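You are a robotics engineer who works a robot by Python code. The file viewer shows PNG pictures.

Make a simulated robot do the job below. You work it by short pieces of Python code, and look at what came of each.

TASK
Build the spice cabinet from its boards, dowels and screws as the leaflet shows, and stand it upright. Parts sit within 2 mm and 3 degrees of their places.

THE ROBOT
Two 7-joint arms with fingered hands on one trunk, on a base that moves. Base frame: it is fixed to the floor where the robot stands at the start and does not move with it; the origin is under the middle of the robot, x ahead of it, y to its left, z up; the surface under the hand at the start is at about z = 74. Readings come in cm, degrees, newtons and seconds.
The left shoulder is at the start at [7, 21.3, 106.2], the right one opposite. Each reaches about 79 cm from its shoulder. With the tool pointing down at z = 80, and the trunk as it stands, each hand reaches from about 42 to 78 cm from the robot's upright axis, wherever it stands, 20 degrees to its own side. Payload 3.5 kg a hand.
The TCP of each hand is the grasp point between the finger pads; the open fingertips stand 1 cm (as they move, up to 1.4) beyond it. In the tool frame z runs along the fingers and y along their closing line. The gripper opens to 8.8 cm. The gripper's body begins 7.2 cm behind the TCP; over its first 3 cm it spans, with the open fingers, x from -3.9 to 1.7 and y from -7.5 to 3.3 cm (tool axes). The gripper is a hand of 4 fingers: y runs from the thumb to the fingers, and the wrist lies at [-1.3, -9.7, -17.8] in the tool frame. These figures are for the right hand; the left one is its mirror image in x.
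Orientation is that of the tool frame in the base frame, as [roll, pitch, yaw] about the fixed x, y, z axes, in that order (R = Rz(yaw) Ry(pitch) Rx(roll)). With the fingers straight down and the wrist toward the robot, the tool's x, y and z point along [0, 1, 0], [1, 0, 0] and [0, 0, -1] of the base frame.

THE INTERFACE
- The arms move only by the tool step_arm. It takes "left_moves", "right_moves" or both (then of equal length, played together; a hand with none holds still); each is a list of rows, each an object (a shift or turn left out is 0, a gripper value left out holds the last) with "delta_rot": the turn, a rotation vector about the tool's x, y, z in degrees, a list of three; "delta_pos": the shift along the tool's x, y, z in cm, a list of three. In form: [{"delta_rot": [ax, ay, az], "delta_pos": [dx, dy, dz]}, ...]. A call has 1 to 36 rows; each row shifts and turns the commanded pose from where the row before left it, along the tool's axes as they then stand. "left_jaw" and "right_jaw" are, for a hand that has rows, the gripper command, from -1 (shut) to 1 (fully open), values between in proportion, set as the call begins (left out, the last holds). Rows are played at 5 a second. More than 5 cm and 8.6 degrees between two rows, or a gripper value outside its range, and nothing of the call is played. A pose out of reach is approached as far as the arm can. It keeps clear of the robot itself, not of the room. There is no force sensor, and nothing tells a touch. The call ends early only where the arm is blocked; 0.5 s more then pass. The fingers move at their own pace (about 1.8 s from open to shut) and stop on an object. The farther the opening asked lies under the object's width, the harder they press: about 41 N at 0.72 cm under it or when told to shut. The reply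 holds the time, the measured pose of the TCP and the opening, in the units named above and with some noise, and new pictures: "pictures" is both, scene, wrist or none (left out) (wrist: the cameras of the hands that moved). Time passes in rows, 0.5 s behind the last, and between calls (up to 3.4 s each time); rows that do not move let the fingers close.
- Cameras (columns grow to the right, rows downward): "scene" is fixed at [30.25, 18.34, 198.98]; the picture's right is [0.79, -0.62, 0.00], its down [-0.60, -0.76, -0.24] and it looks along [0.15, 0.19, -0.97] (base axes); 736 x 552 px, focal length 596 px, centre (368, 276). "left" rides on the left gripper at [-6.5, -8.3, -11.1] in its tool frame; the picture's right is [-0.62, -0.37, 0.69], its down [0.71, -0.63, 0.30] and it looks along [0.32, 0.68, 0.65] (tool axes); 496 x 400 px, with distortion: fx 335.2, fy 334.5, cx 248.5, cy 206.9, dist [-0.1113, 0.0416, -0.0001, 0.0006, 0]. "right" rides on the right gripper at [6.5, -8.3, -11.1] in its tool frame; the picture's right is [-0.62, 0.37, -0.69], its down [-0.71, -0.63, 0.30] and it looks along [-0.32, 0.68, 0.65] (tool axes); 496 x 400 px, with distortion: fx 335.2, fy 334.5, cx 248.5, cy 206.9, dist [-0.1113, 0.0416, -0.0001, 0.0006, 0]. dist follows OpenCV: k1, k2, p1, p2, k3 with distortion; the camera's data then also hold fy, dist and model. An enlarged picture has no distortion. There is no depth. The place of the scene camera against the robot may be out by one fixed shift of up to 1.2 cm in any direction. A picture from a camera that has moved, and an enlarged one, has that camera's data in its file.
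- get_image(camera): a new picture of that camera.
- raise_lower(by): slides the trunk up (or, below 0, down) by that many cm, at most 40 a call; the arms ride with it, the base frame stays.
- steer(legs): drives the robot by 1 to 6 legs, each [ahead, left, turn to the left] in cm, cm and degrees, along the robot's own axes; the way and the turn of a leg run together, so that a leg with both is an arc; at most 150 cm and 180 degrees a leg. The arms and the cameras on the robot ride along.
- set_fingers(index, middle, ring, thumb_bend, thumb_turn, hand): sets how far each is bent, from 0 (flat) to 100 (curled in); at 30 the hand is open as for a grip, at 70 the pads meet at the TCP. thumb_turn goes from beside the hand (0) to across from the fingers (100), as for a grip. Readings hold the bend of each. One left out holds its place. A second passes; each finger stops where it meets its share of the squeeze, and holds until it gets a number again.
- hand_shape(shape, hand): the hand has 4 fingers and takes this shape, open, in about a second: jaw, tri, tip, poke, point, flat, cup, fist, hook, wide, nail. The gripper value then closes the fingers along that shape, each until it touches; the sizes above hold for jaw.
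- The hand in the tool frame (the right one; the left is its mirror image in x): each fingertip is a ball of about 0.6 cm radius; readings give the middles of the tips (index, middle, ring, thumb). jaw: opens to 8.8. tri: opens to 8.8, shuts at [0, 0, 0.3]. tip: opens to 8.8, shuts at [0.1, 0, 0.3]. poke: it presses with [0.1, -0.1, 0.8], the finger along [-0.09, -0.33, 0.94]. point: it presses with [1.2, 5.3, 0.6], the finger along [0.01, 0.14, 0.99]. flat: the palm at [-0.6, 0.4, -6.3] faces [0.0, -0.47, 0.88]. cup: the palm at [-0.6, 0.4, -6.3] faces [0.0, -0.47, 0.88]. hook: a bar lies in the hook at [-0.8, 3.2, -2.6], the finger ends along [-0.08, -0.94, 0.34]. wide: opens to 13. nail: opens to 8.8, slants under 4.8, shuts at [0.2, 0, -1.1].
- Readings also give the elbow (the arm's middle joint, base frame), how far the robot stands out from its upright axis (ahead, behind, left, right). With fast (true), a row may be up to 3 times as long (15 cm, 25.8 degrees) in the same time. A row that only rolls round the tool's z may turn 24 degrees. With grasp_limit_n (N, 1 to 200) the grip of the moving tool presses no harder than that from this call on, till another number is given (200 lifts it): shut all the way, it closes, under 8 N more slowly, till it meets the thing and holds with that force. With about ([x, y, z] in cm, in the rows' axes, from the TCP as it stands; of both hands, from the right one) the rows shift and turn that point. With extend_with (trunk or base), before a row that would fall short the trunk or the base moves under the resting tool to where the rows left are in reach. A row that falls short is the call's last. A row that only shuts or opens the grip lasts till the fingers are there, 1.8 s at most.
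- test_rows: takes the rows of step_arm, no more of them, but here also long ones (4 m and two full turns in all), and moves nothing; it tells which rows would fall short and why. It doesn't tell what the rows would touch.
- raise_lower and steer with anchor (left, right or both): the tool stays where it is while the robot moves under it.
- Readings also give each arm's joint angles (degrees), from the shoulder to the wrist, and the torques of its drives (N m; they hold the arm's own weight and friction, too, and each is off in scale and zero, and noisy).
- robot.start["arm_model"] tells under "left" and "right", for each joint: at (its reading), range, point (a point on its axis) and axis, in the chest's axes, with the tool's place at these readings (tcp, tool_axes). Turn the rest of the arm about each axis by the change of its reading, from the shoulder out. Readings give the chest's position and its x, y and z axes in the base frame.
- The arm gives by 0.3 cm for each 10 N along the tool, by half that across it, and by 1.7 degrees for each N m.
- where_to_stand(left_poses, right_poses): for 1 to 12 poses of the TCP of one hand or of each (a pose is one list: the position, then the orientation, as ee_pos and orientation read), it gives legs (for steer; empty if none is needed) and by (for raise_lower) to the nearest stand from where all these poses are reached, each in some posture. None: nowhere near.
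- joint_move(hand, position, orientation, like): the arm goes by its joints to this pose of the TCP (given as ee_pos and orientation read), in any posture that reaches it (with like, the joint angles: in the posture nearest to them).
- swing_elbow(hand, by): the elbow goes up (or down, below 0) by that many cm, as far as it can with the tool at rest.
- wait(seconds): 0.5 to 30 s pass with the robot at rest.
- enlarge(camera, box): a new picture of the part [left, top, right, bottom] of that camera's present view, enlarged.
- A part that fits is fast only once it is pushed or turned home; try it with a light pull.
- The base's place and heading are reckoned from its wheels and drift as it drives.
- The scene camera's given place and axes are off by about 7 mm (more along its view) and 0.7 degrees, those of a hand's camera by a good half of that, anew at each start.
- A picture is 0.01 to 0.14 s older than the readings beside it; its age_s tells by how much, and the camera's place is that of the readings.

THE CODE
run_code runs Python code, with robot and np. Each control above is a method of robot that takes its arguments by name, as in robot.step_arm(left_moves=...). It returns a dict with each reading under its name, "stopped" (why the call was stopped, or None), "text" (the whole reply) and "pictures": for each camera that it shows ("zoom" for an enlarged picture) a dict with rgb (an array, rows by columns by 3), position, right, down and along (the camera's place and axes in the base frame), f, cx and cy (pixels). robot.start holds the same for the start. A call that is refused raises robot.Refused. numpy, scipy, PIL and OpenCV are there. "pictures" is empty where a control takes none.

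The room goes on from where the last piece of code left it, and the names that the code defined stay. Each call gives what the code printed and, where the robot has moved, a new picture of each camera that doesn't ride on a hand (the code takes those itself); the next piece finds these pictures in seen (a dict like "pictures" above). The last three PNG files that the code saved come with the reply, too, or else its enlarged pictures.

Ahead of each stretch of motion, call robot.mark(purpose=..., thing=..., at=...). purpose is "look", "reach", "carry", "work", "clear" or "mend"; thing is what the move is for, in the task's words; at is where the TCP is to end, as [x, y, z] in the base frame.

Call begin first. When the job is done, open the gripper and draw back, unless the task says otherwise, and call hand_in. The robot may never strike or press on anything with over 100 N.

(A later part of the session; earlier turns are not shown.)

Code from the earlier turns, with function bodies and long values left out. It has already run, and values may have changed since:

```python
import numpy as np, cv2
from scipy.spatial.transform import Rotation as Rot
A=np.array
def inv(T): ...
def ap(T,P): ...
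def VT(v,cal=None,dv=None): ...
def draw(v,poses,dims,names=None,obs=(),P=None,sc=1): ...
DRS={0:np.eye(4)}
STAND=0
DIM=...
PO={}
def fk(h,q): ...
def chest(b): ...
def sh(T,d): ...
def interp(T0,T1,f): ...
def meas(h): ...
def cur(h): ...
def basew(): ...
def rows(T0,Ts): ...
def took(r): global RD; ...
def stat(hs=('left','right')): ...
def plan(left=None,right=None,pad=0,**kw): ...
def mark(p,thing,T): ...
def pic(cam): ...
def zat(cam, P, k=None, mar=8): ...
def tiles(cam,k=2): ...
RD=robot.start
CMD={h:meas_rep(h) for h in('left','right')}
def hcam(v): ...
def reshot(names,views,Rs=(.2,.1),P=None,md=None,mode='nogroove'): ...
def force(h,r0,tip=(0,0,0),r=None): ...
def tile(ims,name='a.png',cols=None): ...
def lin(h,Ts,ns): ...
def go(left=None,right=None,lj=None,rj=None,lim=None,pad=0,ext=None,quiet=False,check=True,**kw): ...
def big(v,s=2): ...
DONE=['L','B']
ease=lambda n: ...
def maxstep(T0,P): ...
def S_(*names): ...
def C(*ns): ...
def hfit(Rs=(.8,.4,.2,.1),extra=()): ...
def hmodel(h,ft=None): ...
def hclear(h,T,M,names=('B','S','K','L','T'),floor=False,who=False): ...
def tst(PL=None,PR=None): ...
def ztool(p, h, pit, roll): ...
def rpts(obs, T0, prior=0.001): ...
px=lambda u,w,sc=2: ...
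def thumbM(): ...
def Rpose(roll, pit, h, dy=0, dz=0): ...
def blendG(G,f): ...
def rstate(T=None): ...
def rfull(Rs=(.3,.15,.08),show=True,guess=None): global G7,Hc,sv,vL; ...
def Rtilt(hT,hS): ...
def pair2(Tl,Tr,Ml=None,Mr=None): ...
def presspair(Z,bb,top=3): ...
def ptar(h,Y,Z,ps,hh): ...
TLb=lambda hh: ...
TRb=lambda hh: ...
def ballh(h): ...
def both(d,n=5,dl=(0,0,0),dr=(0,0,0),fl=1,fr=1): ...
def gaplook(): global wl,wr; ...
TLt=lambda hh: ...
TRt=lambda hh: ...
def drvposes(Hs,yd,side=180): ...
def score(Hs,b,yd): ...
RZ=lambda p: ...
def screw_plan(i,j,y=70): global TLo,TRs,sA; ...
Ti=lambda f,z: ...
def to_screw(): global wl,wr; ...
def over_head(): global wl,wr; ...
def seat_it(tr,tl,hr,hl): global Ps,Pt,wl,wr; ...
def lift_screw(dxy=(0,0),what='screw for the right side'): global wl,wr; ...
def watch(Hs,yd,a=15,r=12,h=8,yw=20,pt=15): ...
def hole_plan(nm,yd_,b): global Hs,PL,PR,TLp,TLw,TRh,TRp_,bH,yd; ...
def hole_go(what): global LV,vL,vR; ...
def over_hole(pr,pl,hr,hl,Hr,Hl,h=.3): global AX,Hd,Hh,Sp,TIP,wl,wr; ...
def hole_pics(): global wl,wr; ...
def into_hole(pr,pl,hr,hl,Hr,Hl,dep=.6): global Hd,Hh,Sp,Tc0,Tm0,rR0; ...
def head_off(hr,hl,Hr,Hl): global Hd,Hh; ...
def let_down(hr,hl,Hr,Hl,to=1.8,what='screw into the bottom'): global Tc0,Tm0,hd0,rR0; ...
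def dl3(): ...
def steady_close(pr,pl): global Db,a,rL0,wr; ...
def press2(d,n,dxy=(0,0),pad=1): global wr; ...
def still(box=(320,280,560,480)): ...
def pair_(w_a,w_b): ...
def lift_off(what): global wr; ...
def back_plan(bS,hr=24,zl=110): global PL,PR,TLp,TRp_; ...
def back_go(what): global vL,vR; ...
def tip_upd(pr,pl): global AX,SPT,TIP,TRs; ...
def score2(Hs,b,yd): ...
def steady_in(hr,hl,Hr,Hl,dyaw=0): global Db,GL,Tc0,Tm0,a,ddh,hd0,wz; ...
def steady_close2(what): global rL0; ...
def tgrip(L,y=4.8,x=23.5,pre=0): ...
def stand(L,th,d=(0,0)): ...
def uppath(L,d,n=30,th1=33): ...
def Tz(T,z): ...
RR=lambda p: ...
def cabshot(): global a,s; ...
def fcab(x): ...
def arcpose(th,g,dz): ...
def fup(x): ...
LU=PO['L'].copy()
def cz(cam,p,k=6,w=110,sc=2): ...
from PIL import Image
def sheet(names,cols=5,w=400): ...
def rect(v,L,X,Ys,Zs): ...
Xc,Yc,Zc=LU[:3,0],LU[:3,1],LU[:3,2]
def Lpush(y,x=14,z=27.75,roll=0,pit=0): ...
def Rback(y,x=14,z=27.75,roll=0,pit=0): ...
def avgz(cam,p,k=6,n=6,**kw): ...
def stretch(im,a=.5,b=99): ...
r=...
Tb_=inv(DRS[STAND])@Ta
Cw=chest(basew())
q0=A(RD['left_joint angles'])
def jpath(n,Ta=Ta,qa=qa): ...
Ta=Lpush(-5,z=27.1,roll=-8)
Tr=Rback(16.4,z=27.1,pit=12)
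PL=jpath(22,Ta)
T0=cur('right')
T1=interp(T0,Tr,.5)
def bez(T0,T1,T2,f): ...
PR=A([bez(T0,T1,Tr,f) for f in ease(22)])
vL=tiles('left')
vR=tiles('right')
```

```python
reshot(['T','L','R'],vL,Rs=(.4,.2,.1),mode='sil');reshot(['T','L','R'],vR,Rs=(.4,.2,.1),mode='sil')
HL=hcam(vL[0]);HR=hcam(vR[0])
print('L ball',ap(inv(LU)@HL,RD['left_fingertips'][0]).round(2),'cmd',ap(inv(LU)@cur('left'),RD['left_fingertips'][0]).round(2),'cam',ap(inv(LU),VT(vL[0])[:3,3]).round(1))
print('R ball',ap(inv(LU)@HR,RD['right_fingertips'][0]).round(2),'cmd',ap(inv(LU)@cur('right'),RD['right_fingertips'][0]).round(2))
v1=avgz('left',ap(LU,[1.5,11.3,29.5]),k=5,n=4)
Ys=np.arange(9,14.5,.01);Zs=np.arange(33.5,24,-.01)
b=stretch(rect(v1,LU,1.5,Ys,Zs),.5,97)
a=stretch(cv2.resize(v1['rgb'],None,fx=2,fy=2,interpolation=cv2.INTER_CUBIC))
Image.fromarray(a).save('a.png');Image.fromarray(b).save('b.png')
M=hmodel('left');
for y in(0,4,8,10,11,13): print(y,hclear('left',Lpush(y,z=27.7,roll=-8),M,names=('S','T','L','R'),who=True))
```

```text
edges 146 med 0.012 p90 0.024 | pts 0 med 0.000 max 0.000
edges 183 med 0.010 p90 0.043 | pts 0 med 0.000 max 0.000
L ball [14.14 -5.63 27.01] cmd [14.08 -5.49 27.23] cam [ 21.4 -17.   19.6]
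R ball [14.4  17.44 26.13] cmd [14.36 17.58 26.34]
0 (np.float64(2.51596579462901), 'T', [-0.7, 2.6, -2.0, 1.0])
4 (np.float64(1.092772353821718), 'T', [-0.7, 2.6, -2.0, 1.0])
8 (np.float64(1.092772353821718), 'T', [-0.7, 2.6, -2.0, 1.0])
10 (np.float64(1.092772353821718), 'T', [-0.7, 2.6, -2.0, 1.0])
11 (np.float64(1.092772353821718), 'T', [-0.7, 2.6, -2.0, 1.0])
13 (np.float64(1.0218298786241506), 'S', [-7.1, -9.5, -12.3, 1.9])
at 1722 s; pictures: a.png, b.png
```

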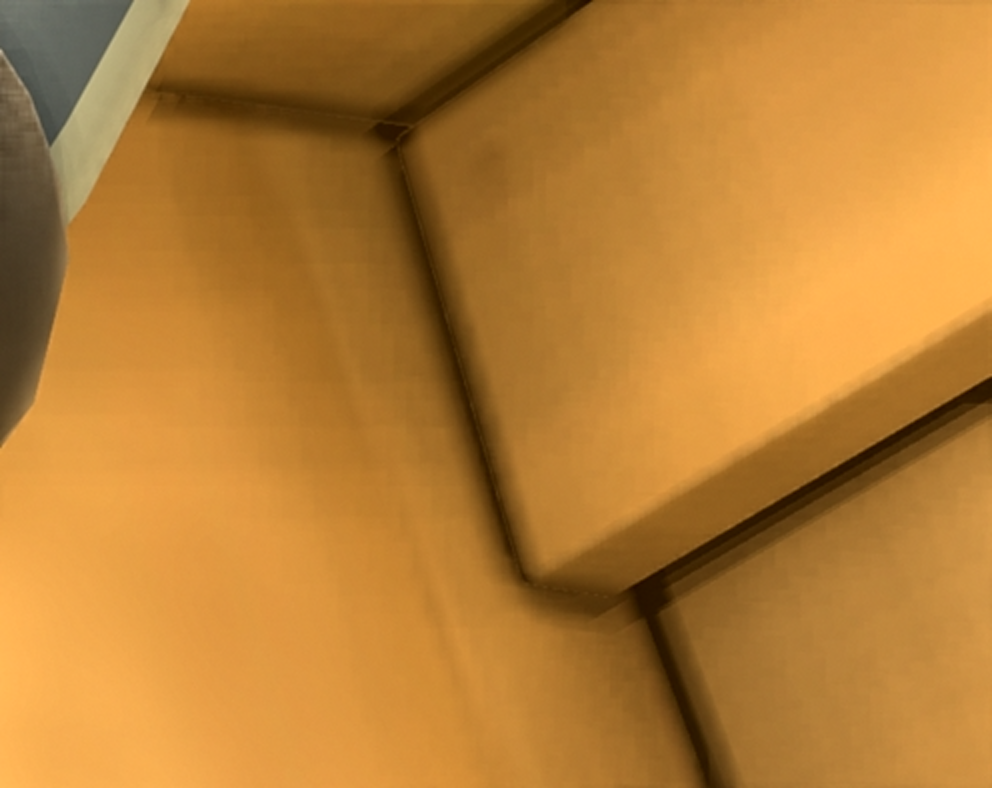

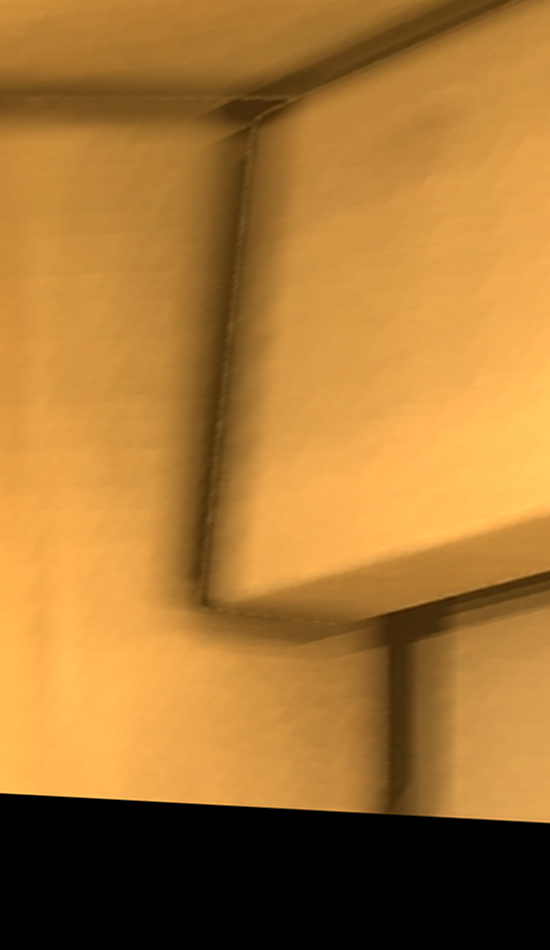

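```python
def ballto(h,H,p):
    b=ap(H,RD[h+'_fingertips'][0]);return sh(cur(h),ap(LU,p)-b)
TLp=ballto('left',HL,[14,11.1-.6-.4,27.95]);TRp=ballto('right',HR,[14,13.2+.6+.4,27.95])
Tm=sh(TLp,-Yc*12)
PL=A([interp(cur('left'),Tm,f) for f in(.25,.6,1)]+[interp(Tm,TLp,f) for f in(.18,.36,.54,.7,.83,.93,.98,1)]);PR=A([interp(cur('right'),TRp,f) for f in ease(len(PL))]);assert tst(PL,PR)
go(left=PL,right=PR,pad=1)
vL=tiles('left');vR=tiles('right')
tile([big(draw(pic('left'),PO,DIM,DONE)),big(draw(pic('right'),PO,DIM,DONE))],'a.png');print(RD['left_fingertips'][0],RD['right_fingertips'][0])
```

```text
every row is in reach
left t 1725 p [ 52.46  13.08 101.92] dp [ 0.04  0.04 -0.19] dr [ 0.15 -0.33 -0.2 ] open 0.0 q [38, 46, 92, 100, -48, -50, -100] elb [ 44.  54. 103.]
right t 1725 p [ 51.92   9.18 102.95] dp [-0.05  0.17 -0.13] dr [-0.33 -0.15  0.02] open 0.02 q [73, 40, 54, 95, -66, -46, -89] elb [ 34. -25. 111.]
[-0.2, 0.02, 0.31] [0.36, -0.99, -0.15]
at 1725 s; pictures: scene, a.png
```

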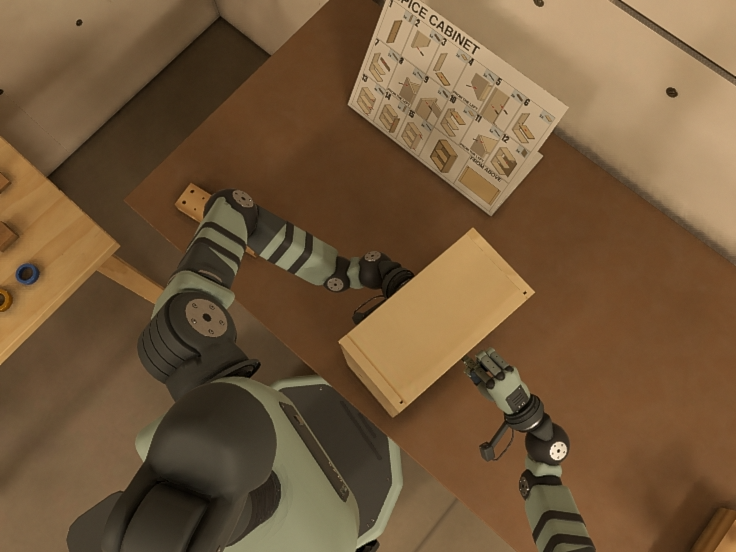

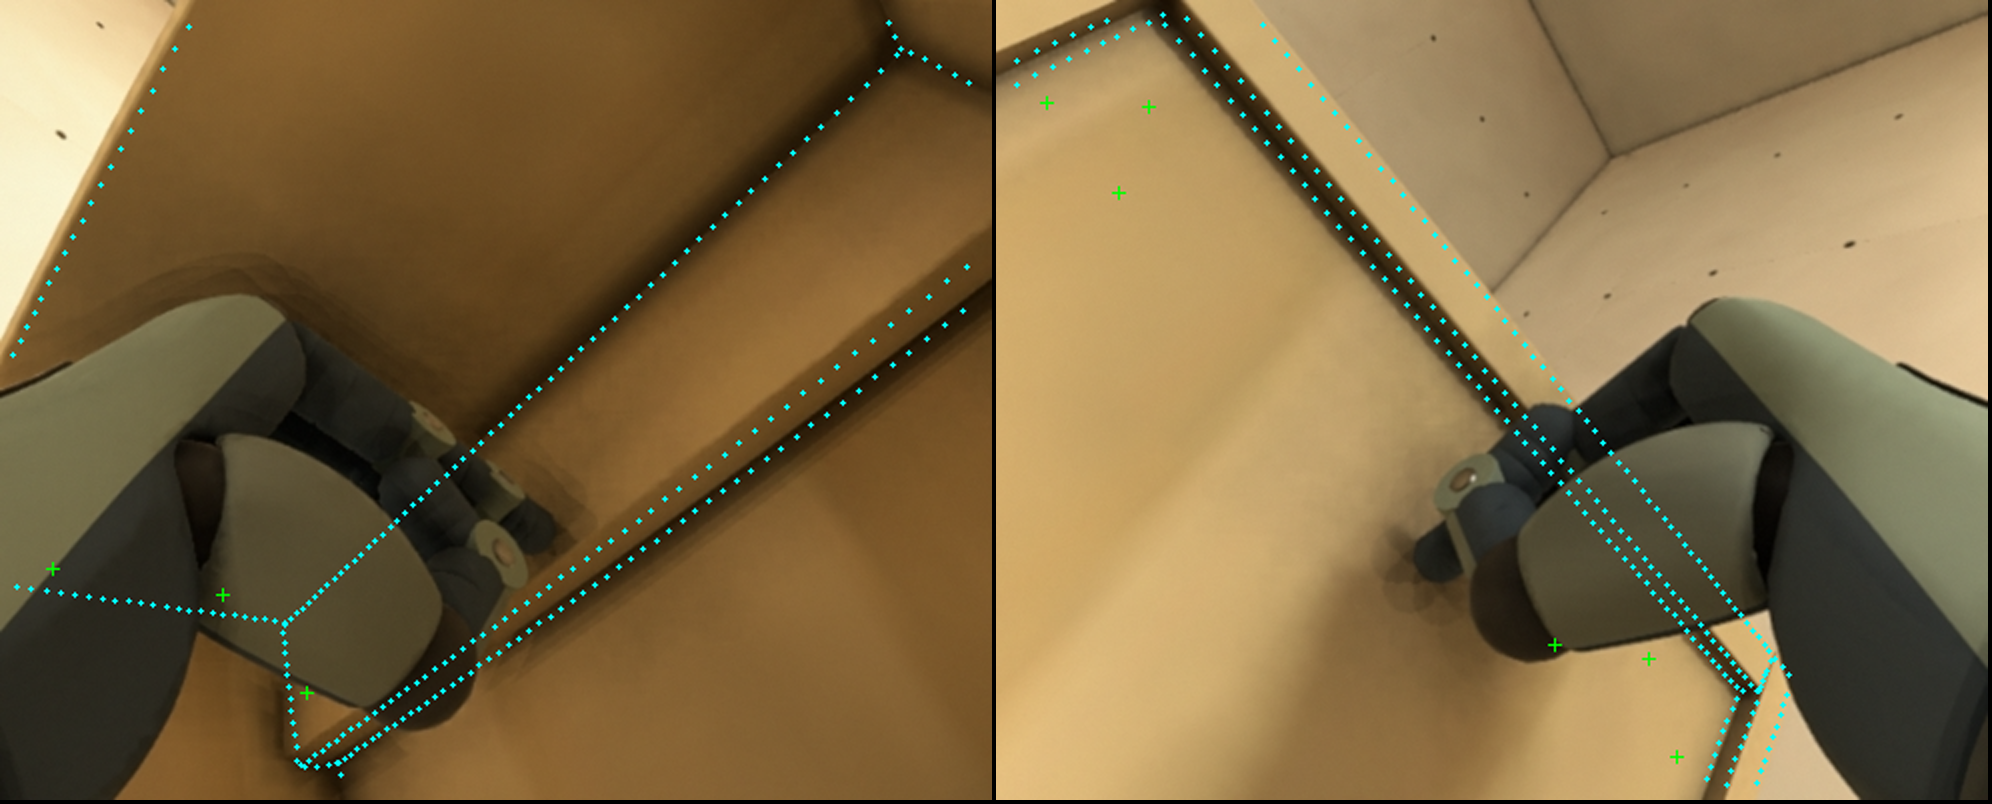

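```python
reshot(['T','L','R'],vR,Rs=(.3,.15,.1),mode='sil');HR=hcam(vR[0])
print('R ball',ap(inv(LU)@HR,RD['right_fingertips'][0]).round(2))
wa=avgz('left',ap(LU,[26.5,11.3,31.6]),k=4,n=3);wb=avgz('left',ap(LU,[1.5,11.8,28]),k=5,n=3);wc=avgz('left',ap(LU,[15.5,11,28]),k=3,n=3);wd=avgz('left',ap(LU,[21,11.3,29.5]),k=2,n=3)
Image.fromarray(np.vstack([np.hstack([cv2.resize(stretch(w['rgb']),(992,790),interpolation=cv2.INTER_CUBIC) for w in ws]) for ws in((wa,wb),(wc,wd))])).save('a.png')
print('L ball',ap(inv(LU)@hcam(wa),RD['left_fingertips'][0]).round(2),ap(inv(LU),VT(wa)[:3,3]).round(2))
S_('pfit','assoc');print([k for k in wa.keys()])
```

```text
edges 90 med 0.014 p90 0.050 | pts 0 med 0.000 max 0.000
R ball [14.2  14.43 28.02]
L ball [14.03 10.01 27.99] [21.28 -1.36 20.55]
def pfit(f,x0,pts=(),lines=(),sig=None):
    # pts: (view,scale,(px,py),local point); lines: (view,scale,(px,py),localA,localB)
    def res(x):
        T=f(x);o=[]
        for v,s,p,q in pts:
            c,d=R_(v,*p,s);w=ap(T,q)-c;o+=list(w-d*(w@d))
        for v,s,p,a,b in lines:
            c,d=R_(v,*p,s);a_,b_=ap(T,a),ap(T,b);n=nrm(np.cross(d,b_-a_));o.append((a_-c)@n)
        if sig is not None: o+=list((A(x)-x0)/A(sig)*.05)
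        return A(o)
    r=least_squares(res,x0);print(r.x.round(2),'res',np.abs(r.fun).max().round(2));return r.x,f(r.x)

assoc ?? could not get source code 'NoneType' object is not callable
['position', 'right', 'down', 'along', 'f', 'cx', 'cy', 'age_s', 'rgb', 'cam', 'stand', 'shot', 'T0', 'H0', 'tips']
at 1725 s; pictures: a.png
```

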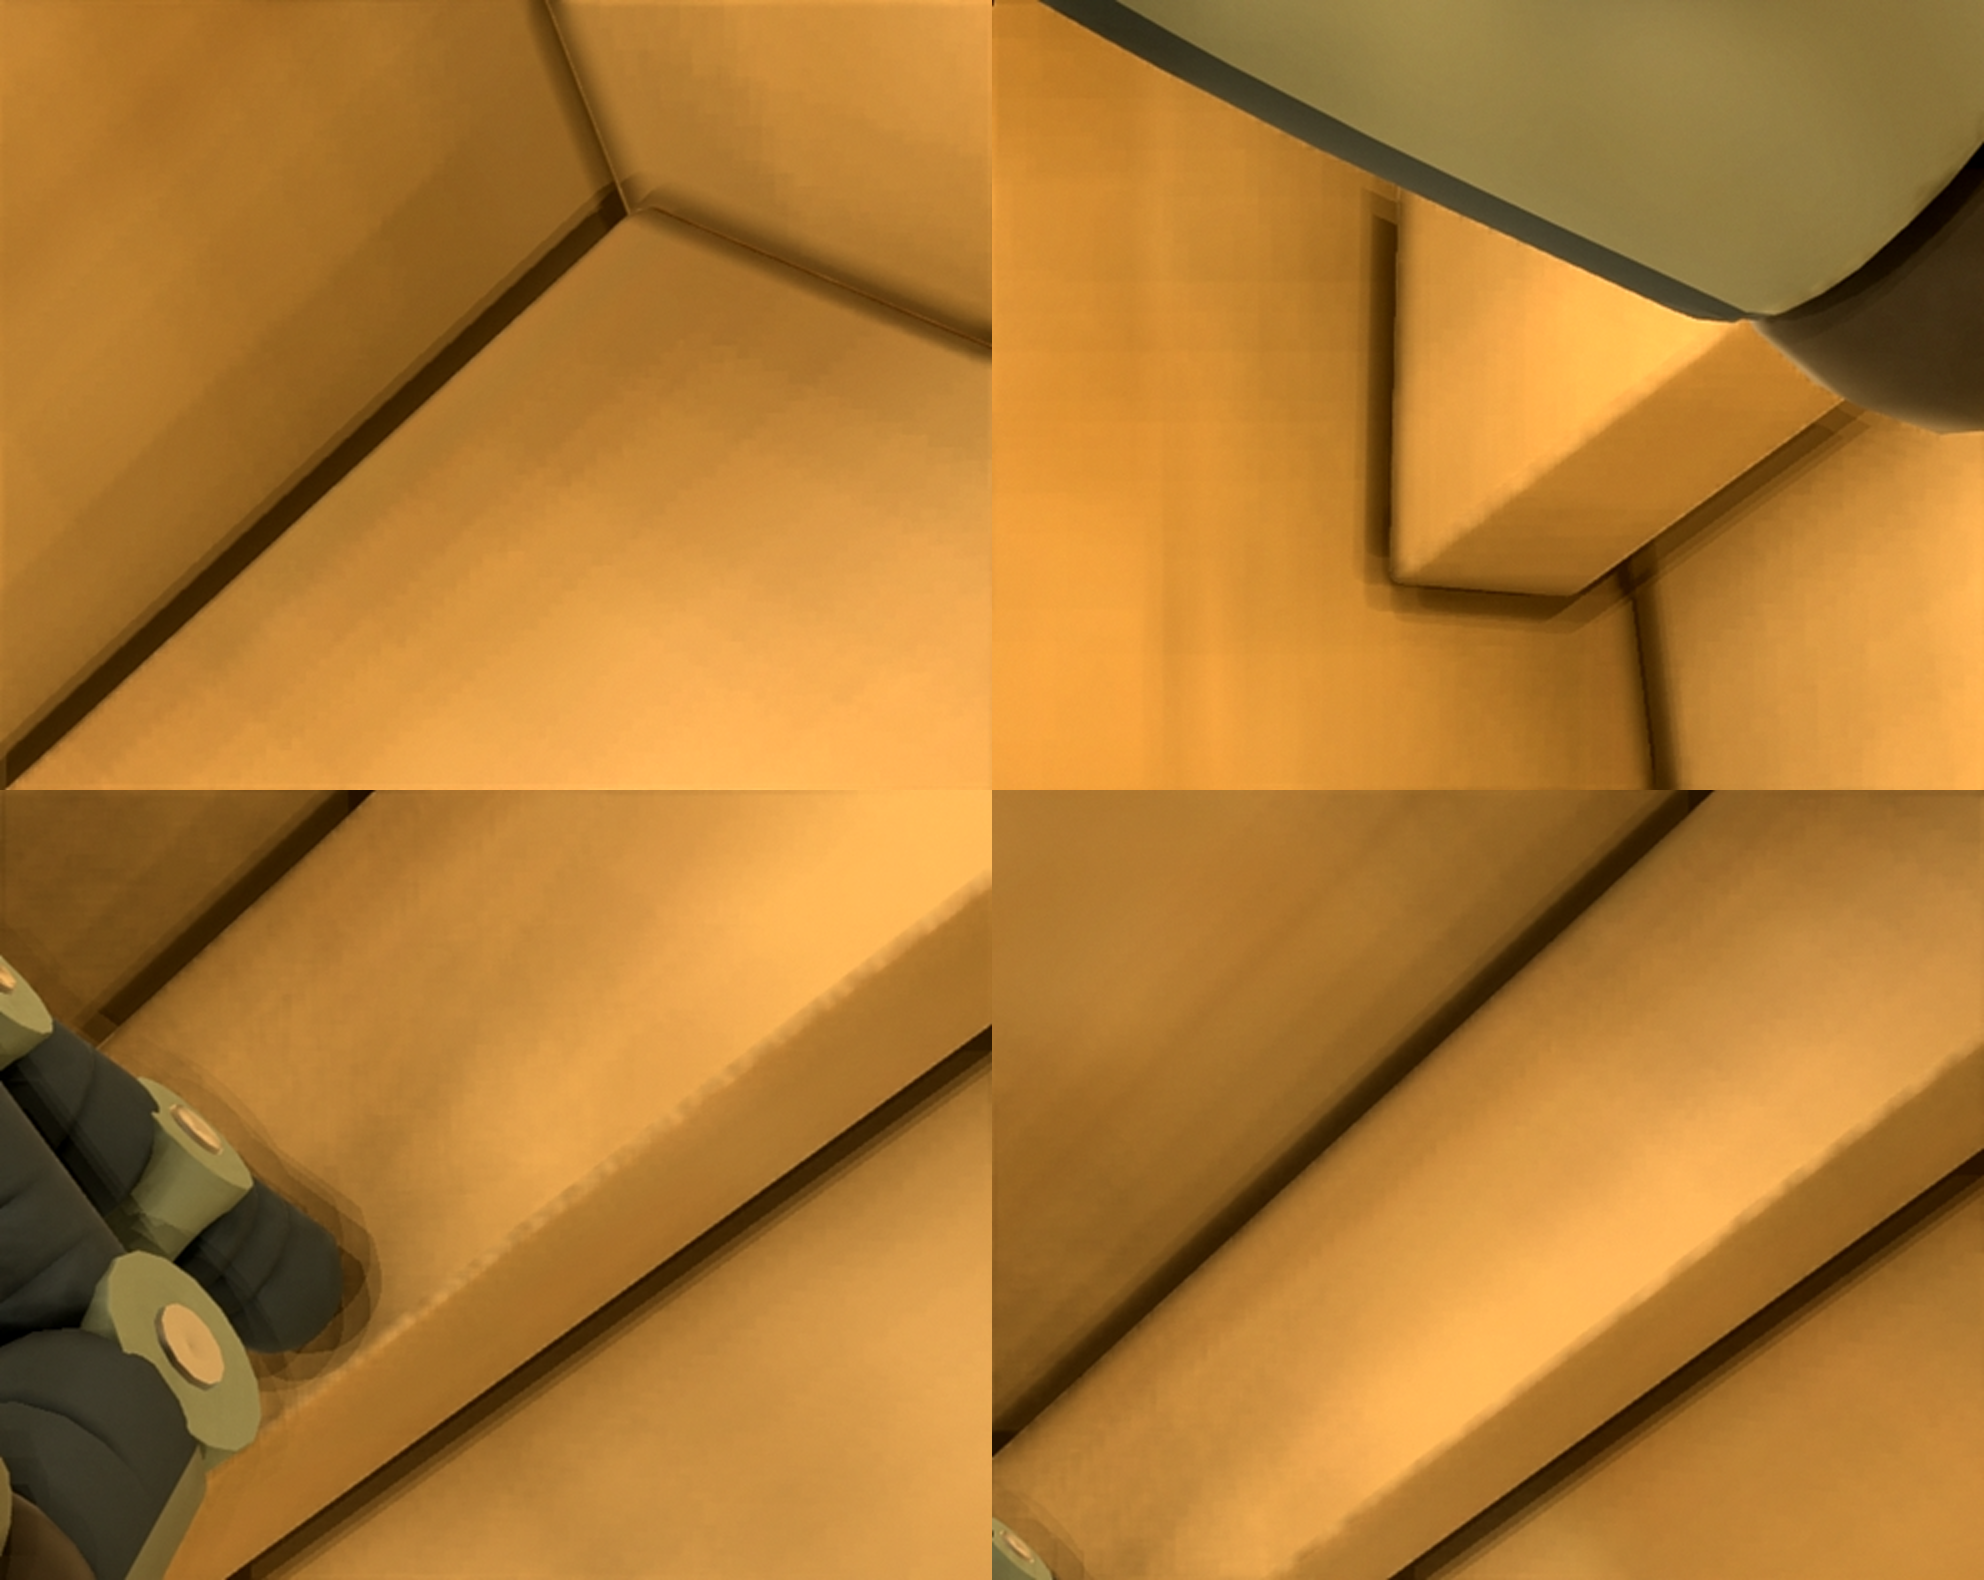

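```python
rB0=RD;EL=hcam(wa)@inv(meas('left'));ER=HR@inv(meas('right'));TL00=cur('left').copy();TR00=cur('right').copy()
def balls():
    for h,E in(('left',EL),('right',ER)): print(h,'F(cab)',(LU[:3,:3].T@force(h,rB0)).round(0),'lag',(LU[:3,:3].T@(meas(h)[:3,3]-cur(h)[:3,3])).round(2),'ball',ap(inv(LU)@E@meas(h),RD[h+'_fingertips'][0]).round(2),RD[h+'_fingertips'][0])
def push(dl,dr,n=5,zl=0,zr=0,pad=1):
    go(left=lin('left',[sh(cur('left'),Yc*dl+Zc*zl)],[n]),right=lin('right',[sh(cur('right'),-Yc*dr+Zc*zr)],[n]),pad=pad,quiet=True);balls()
def twistpic(n=3):
    global wb,wc
    wb=avgz('left',ap(LU,[1.5,11.9,27.8]),k=6,n=n);wc=zat('left',ap(LU,[14,11,28]),k=4)
    Ys=np.arange(10,14,.008);Zs=np.arange(30.5,24.18,-.008)
    b=stretch(rect(wb,LU,1.5,Ys,Zs),2,99);c=cv2.resize(stretch(wc['rgb']),(992,len(Zs)),interpolation=cv2.INTER_CUBIC)
    return np.hstack([b,c])
im0=twistpic()
mark('mend','hanging rail (press its lower edge back until it is square)',sh(cur('left'),Yc*2))
push(.5+1.0,.63+1.0,6)
im1=twistpic();Image.fromarray(np.vstack([im0,im1])).save('a.png')
```

```text
STOPPED: stopped in row 7 (right hand): the arm was blocked; the commanded pose is now the measured one
['stopped in row 7 (right hand): the arm was blocked; the commanded pose is now the measured one']
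left t 1726 p [ 52.67  12.78 102.03] dp [ 0.47  1.22 -0.08] dr [ 0.11 -0.62  0.1 ] open 0.0 q [39, 46, 91, 100, -48, -50, -100] elb [ 44.  54. 103.]
right t 1726 p [ 52.06   9.09 103.24] dp [-0.15 -1.53  0.16] dr [-0.57 -0.42 -0.38] open 0.02 q [74, 40, 53, 95, -65, -45, -90] elb [ 34. -25. 112.]
Traceback (most recent call last):
  File "code894", line 14, in <module>
    push(.5+1.0,.63+1.0,6)
    ~~~~^^^^^^^^^^^^^^^^^^
  File "code894", line 5, in push
    go(left=lin('left',[sh(cur('left'),Yc*dl+Zc*zl)],[n]),right=lin('right',[sh(cur('right'),-Yc*dr+Zc*zr)],[n]),pad=pad,quiet=True);balls()
    ~~^^^^^^^^^^^^^^^^^^^^^^^^^^^^^^^^^^^^^^^^^^^^^^^^^^^^^^^^^^^^^^^^^^^^^^^^^^^^^^^^^^^^^^^^^^^^^^^^^^^^^^^^^^^^^^^^^^^^^^^^^^^^^^
  File "code90", line 22, in go
    raise RuntimeError('stopped')
RuntimeError: stopped
at 1727 s; pictures: scene, 4921_zoom.png, 4922_zoom.png, 4923_zoom.png
```

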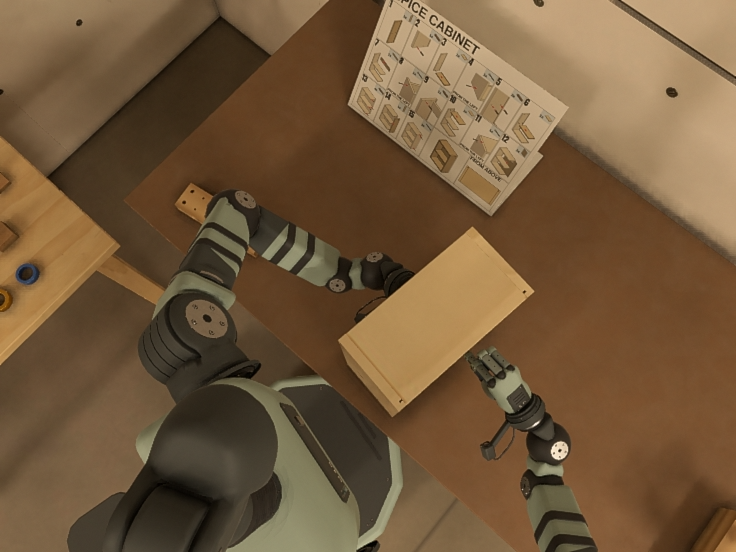

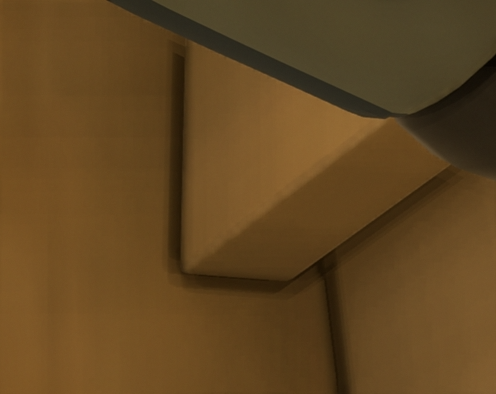

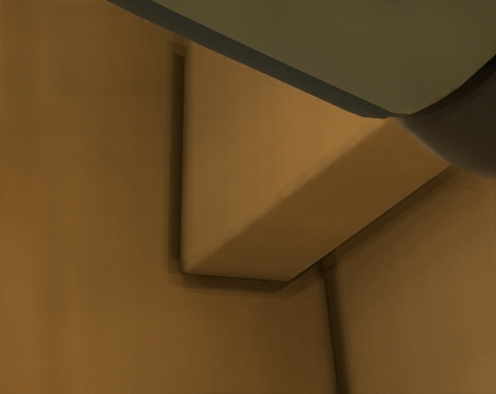

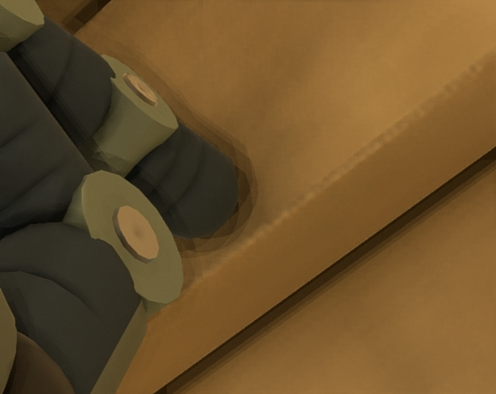

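```python
balls();print(RD['text'][:1500])
im1=twistpic();Image.fromarray(np.vstack([im0,im1])).save('a.png')
P0={k:v.copy() for k,v in PO.items()};s=hfit(Rs=(.4,.2,.1));Lnow=PO['L'].copy()
tile([big(draw(s,PO,DIM,DONE)),big(pic('right'))],'b.png')
print(robot.test_rows(left_moves=rows(cur('left'),[sh(cur('left'),Yc*d) for d in(.5,1,1.5,2,2.5,3)]),right_moves=rows(cur('right'),[sh(cur('right'),-Yc*d) for d in(.5,1,1.5,2,2.5,3)]))['text'])
```

```text
left F(cab) [-0.  7.  0.] lag [0. 0. 0.] ball [13.82 10.13 28.07] [-0.24, -0.01, 0.16]
right F(cab) [ -0. -13.  -2.] lag [0. 0. 0.] ball [13.91 13.83 29.27] [0.21, 0.09, 0.3]
time_s: 1726.5
left_ee_pos: [49.4, 19.96, 102.03]
left_orientation: [90.2, 7.4, -0.1]
left_opening: 0.0
left_shape: poke
left_bend: [71.0, 93.0, 95.0, 100.0, 100.0]
left_fingertips: [[-0.24, -0.01, 0.16], [0.84, -0.32, -3.93], [2.07, -0.61, -4.59], [-0.51, -0.35, -3.46]]
left_joint angles: [39.0, 45.9, 91.3, 99.9, -48.1, -49.5, -100.3]
left_joint torques: [9.17, 1.04, 4.7, 4.69, -0.32, 0.11, -0.06]
left_elbow: [34.93, 59.47, 102.57]
right_ee_pos: [49.33, 16.22, 103.24]
right_orientation: [102.5, 0.5, 179.4]
right_opening: 0.02
right_shape: poke
right_bend: [71.0, 93.0, 95.0, 100.0, 100.0]
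right_fingertips: [[0.21, 0.09, 0.3], [-0.68, -0.27, -3.98], [-2.14, -0.64, -4.63], [0.55, -0.26, -3.48]]
right_joint angles: [73.9, 39.8, 53.0, 95.2, -65.2, -44.8, -89.5]
right_joint torques: [8.7, -3.04, 4.67, 4.07, 0.03, 0.33, -0.07]
right_elbow: [36.03, -20.2, 111.74]
left joints allow a turn about the tool's z of: [100.0, -320.0]
right joints allow a turn about the tool's z of: [330.0, -110.0]
trunk travel left (down, up): [-76.5, 7.5]
robot x, y, heading: [10.23, 21.12, -5.2]
stands out: [46.7, 26.5, 46.9, 46.3]
chest position: [10.41, 20.85, 120.2]
chest axes: [[0.9957, -0.0931, -0.0029], [0.0931, 0.9957, 0.001], [0.0028, -0.0012, 1.0]]
stopped in row 7 (right hand): the arm was blocked; the commanded pose is now the measured one
cab moved [-0.04 -0.19  0.    0.    0.    0.05] origin [67.57 21.   73.98]
picture scaled by 0.8091
every row is in reach
left fingertips at the last pose, as now bent (base frame): [[49.1, 16.7, 102.1], [50.1, 20.8, 101.7], [51.3, 21.5, 101.2], [48.8, 20.4, 101.8]]
right fingertips at the last pose, as now bent (base frame): [[49.1, 20.2, 103.3], [50.0, 15.9, 103.7], [51.4, 15.2, 103.6], [48.8, 16.5, 103.7]]
at 1727 s; pictures: scene, a.png, b.png
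```

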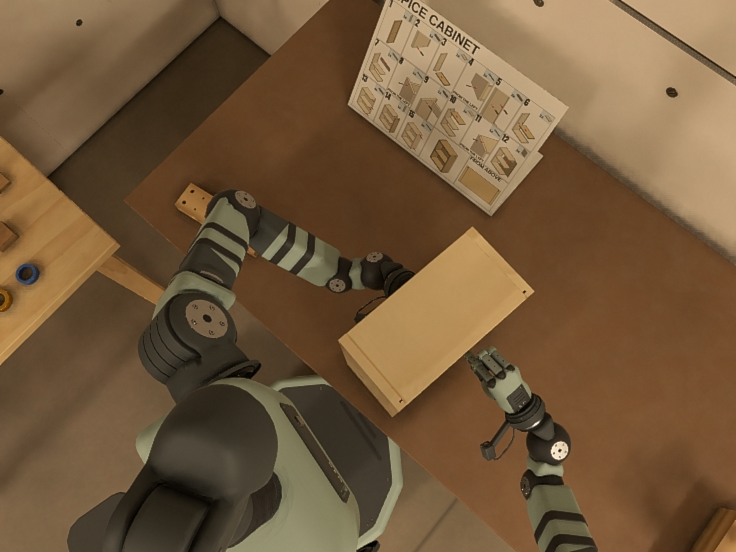

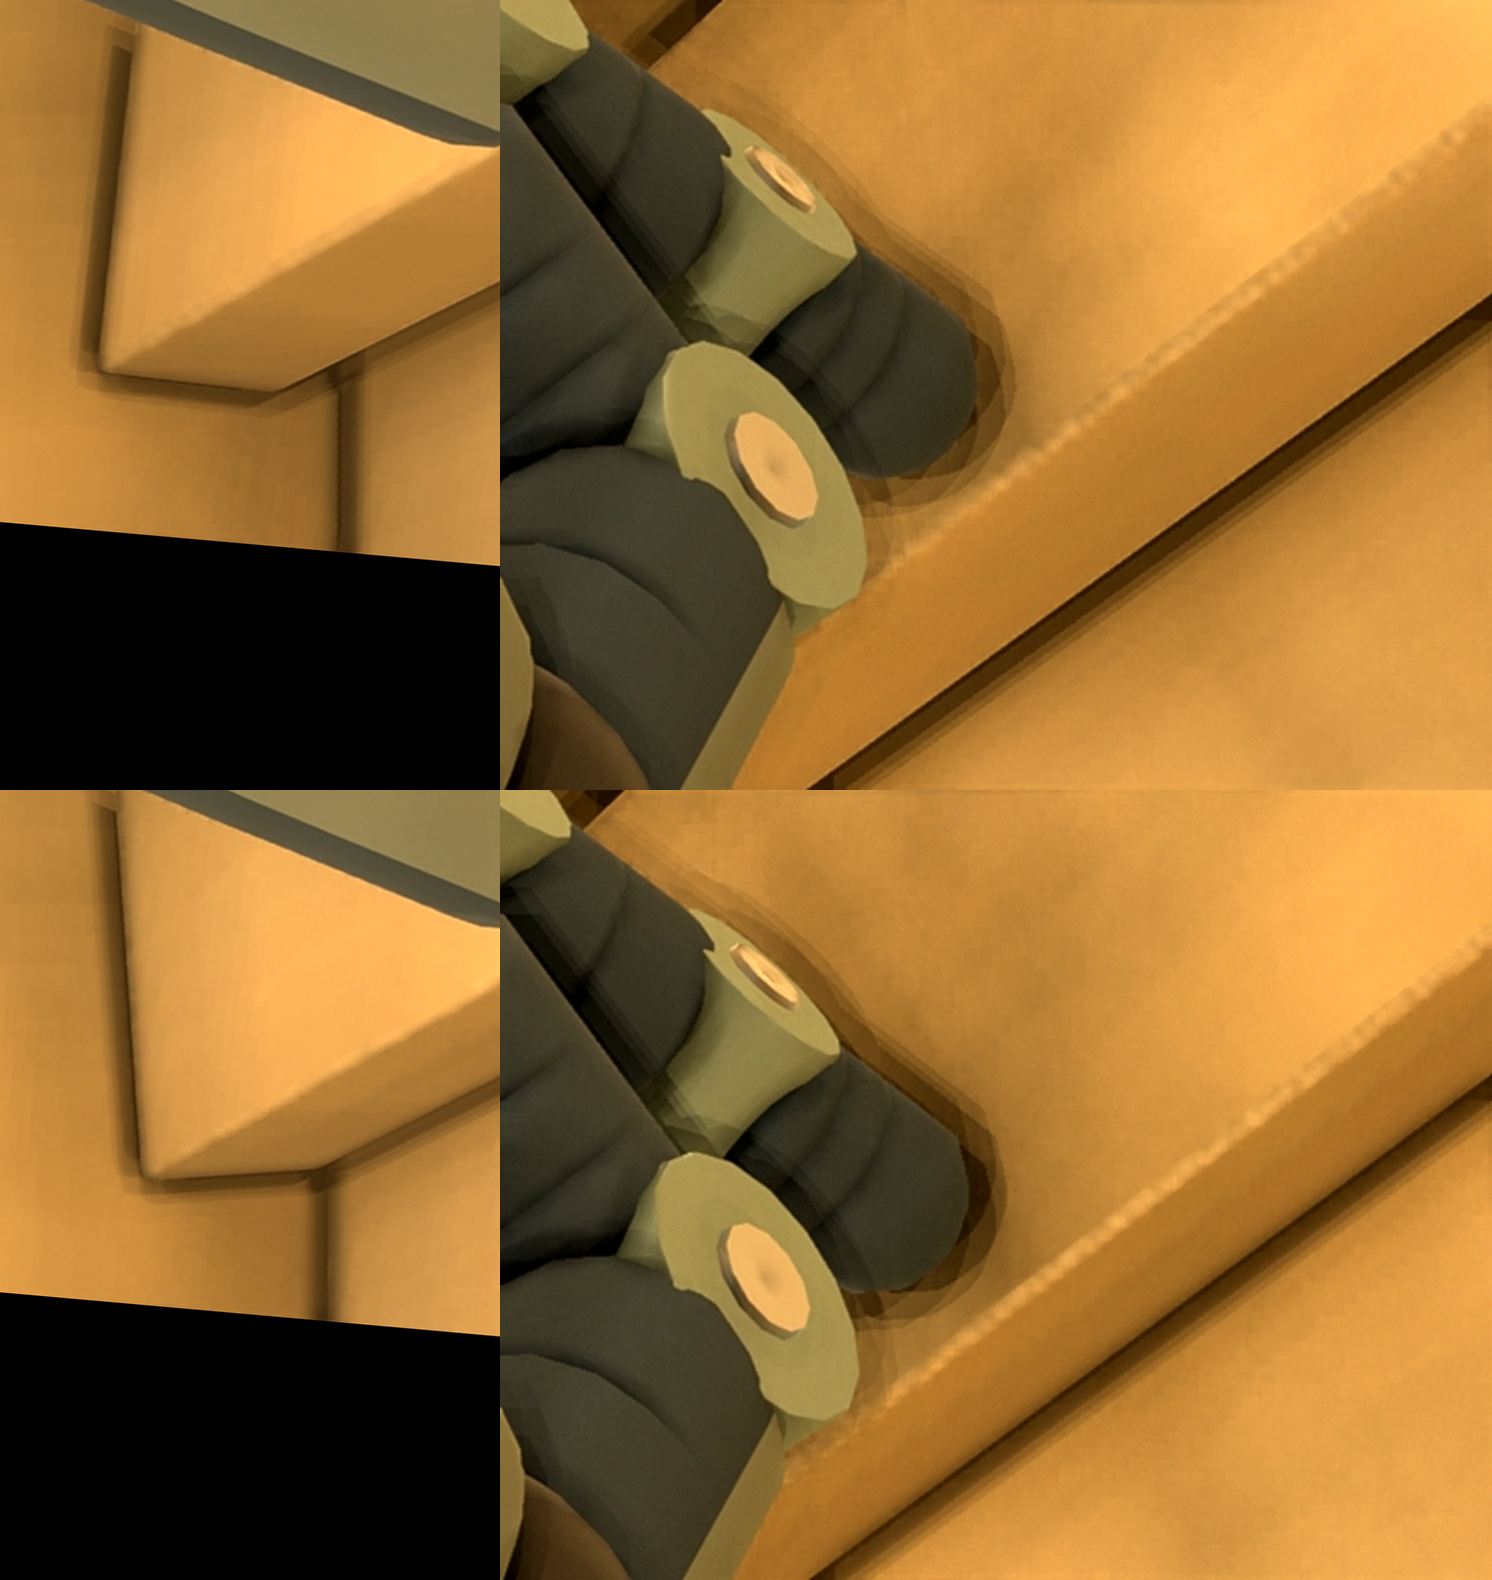

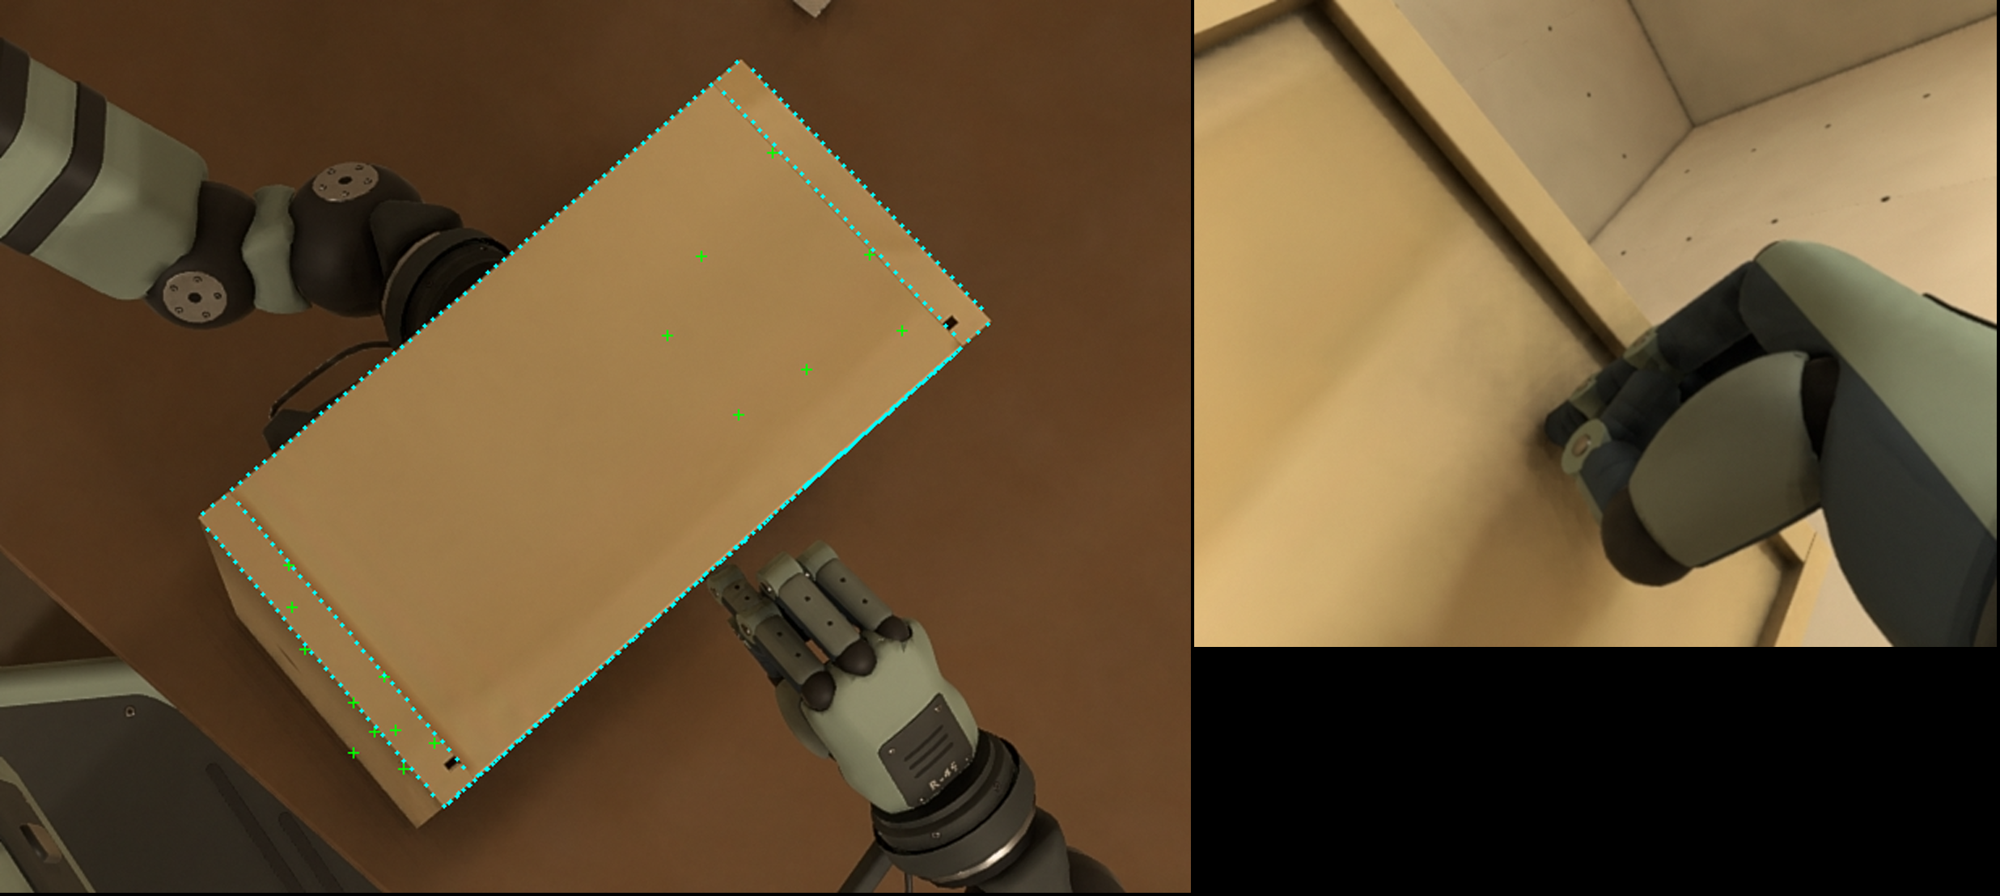

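```python
for k in P0: PO[k]=P0[k]
mark('mend','hanging rail (take the load off)',sh(cur('left'),-Yc*.7))
push(-.7,-.9,5,pad=2)
s=hfit(Rs=(.4,.2,.1));LU=PO['L'].copy()
im2=twistpic(4);Image.fromarray(np.vstack([im1,im2])).save('a.png')
```

```text
left F(cab) [-0. -1. -0.] lag [ 0.    0.1  -0.04] ball [13.72  9.64 28.02] [-0.14, -0.01, 0.27]
right F(cab) [ 0.  1. -0.] lag [-0.03 -0.6  -0.18] ball [13.87 14.08 29.14] [0.2, 0.15, 0.34]
cab moved [-0.03 -0.19  0.    0.    0.    0.06] origin [67.55 21.01 73.98]
at 1728 s; pictures: scene, a.png
```

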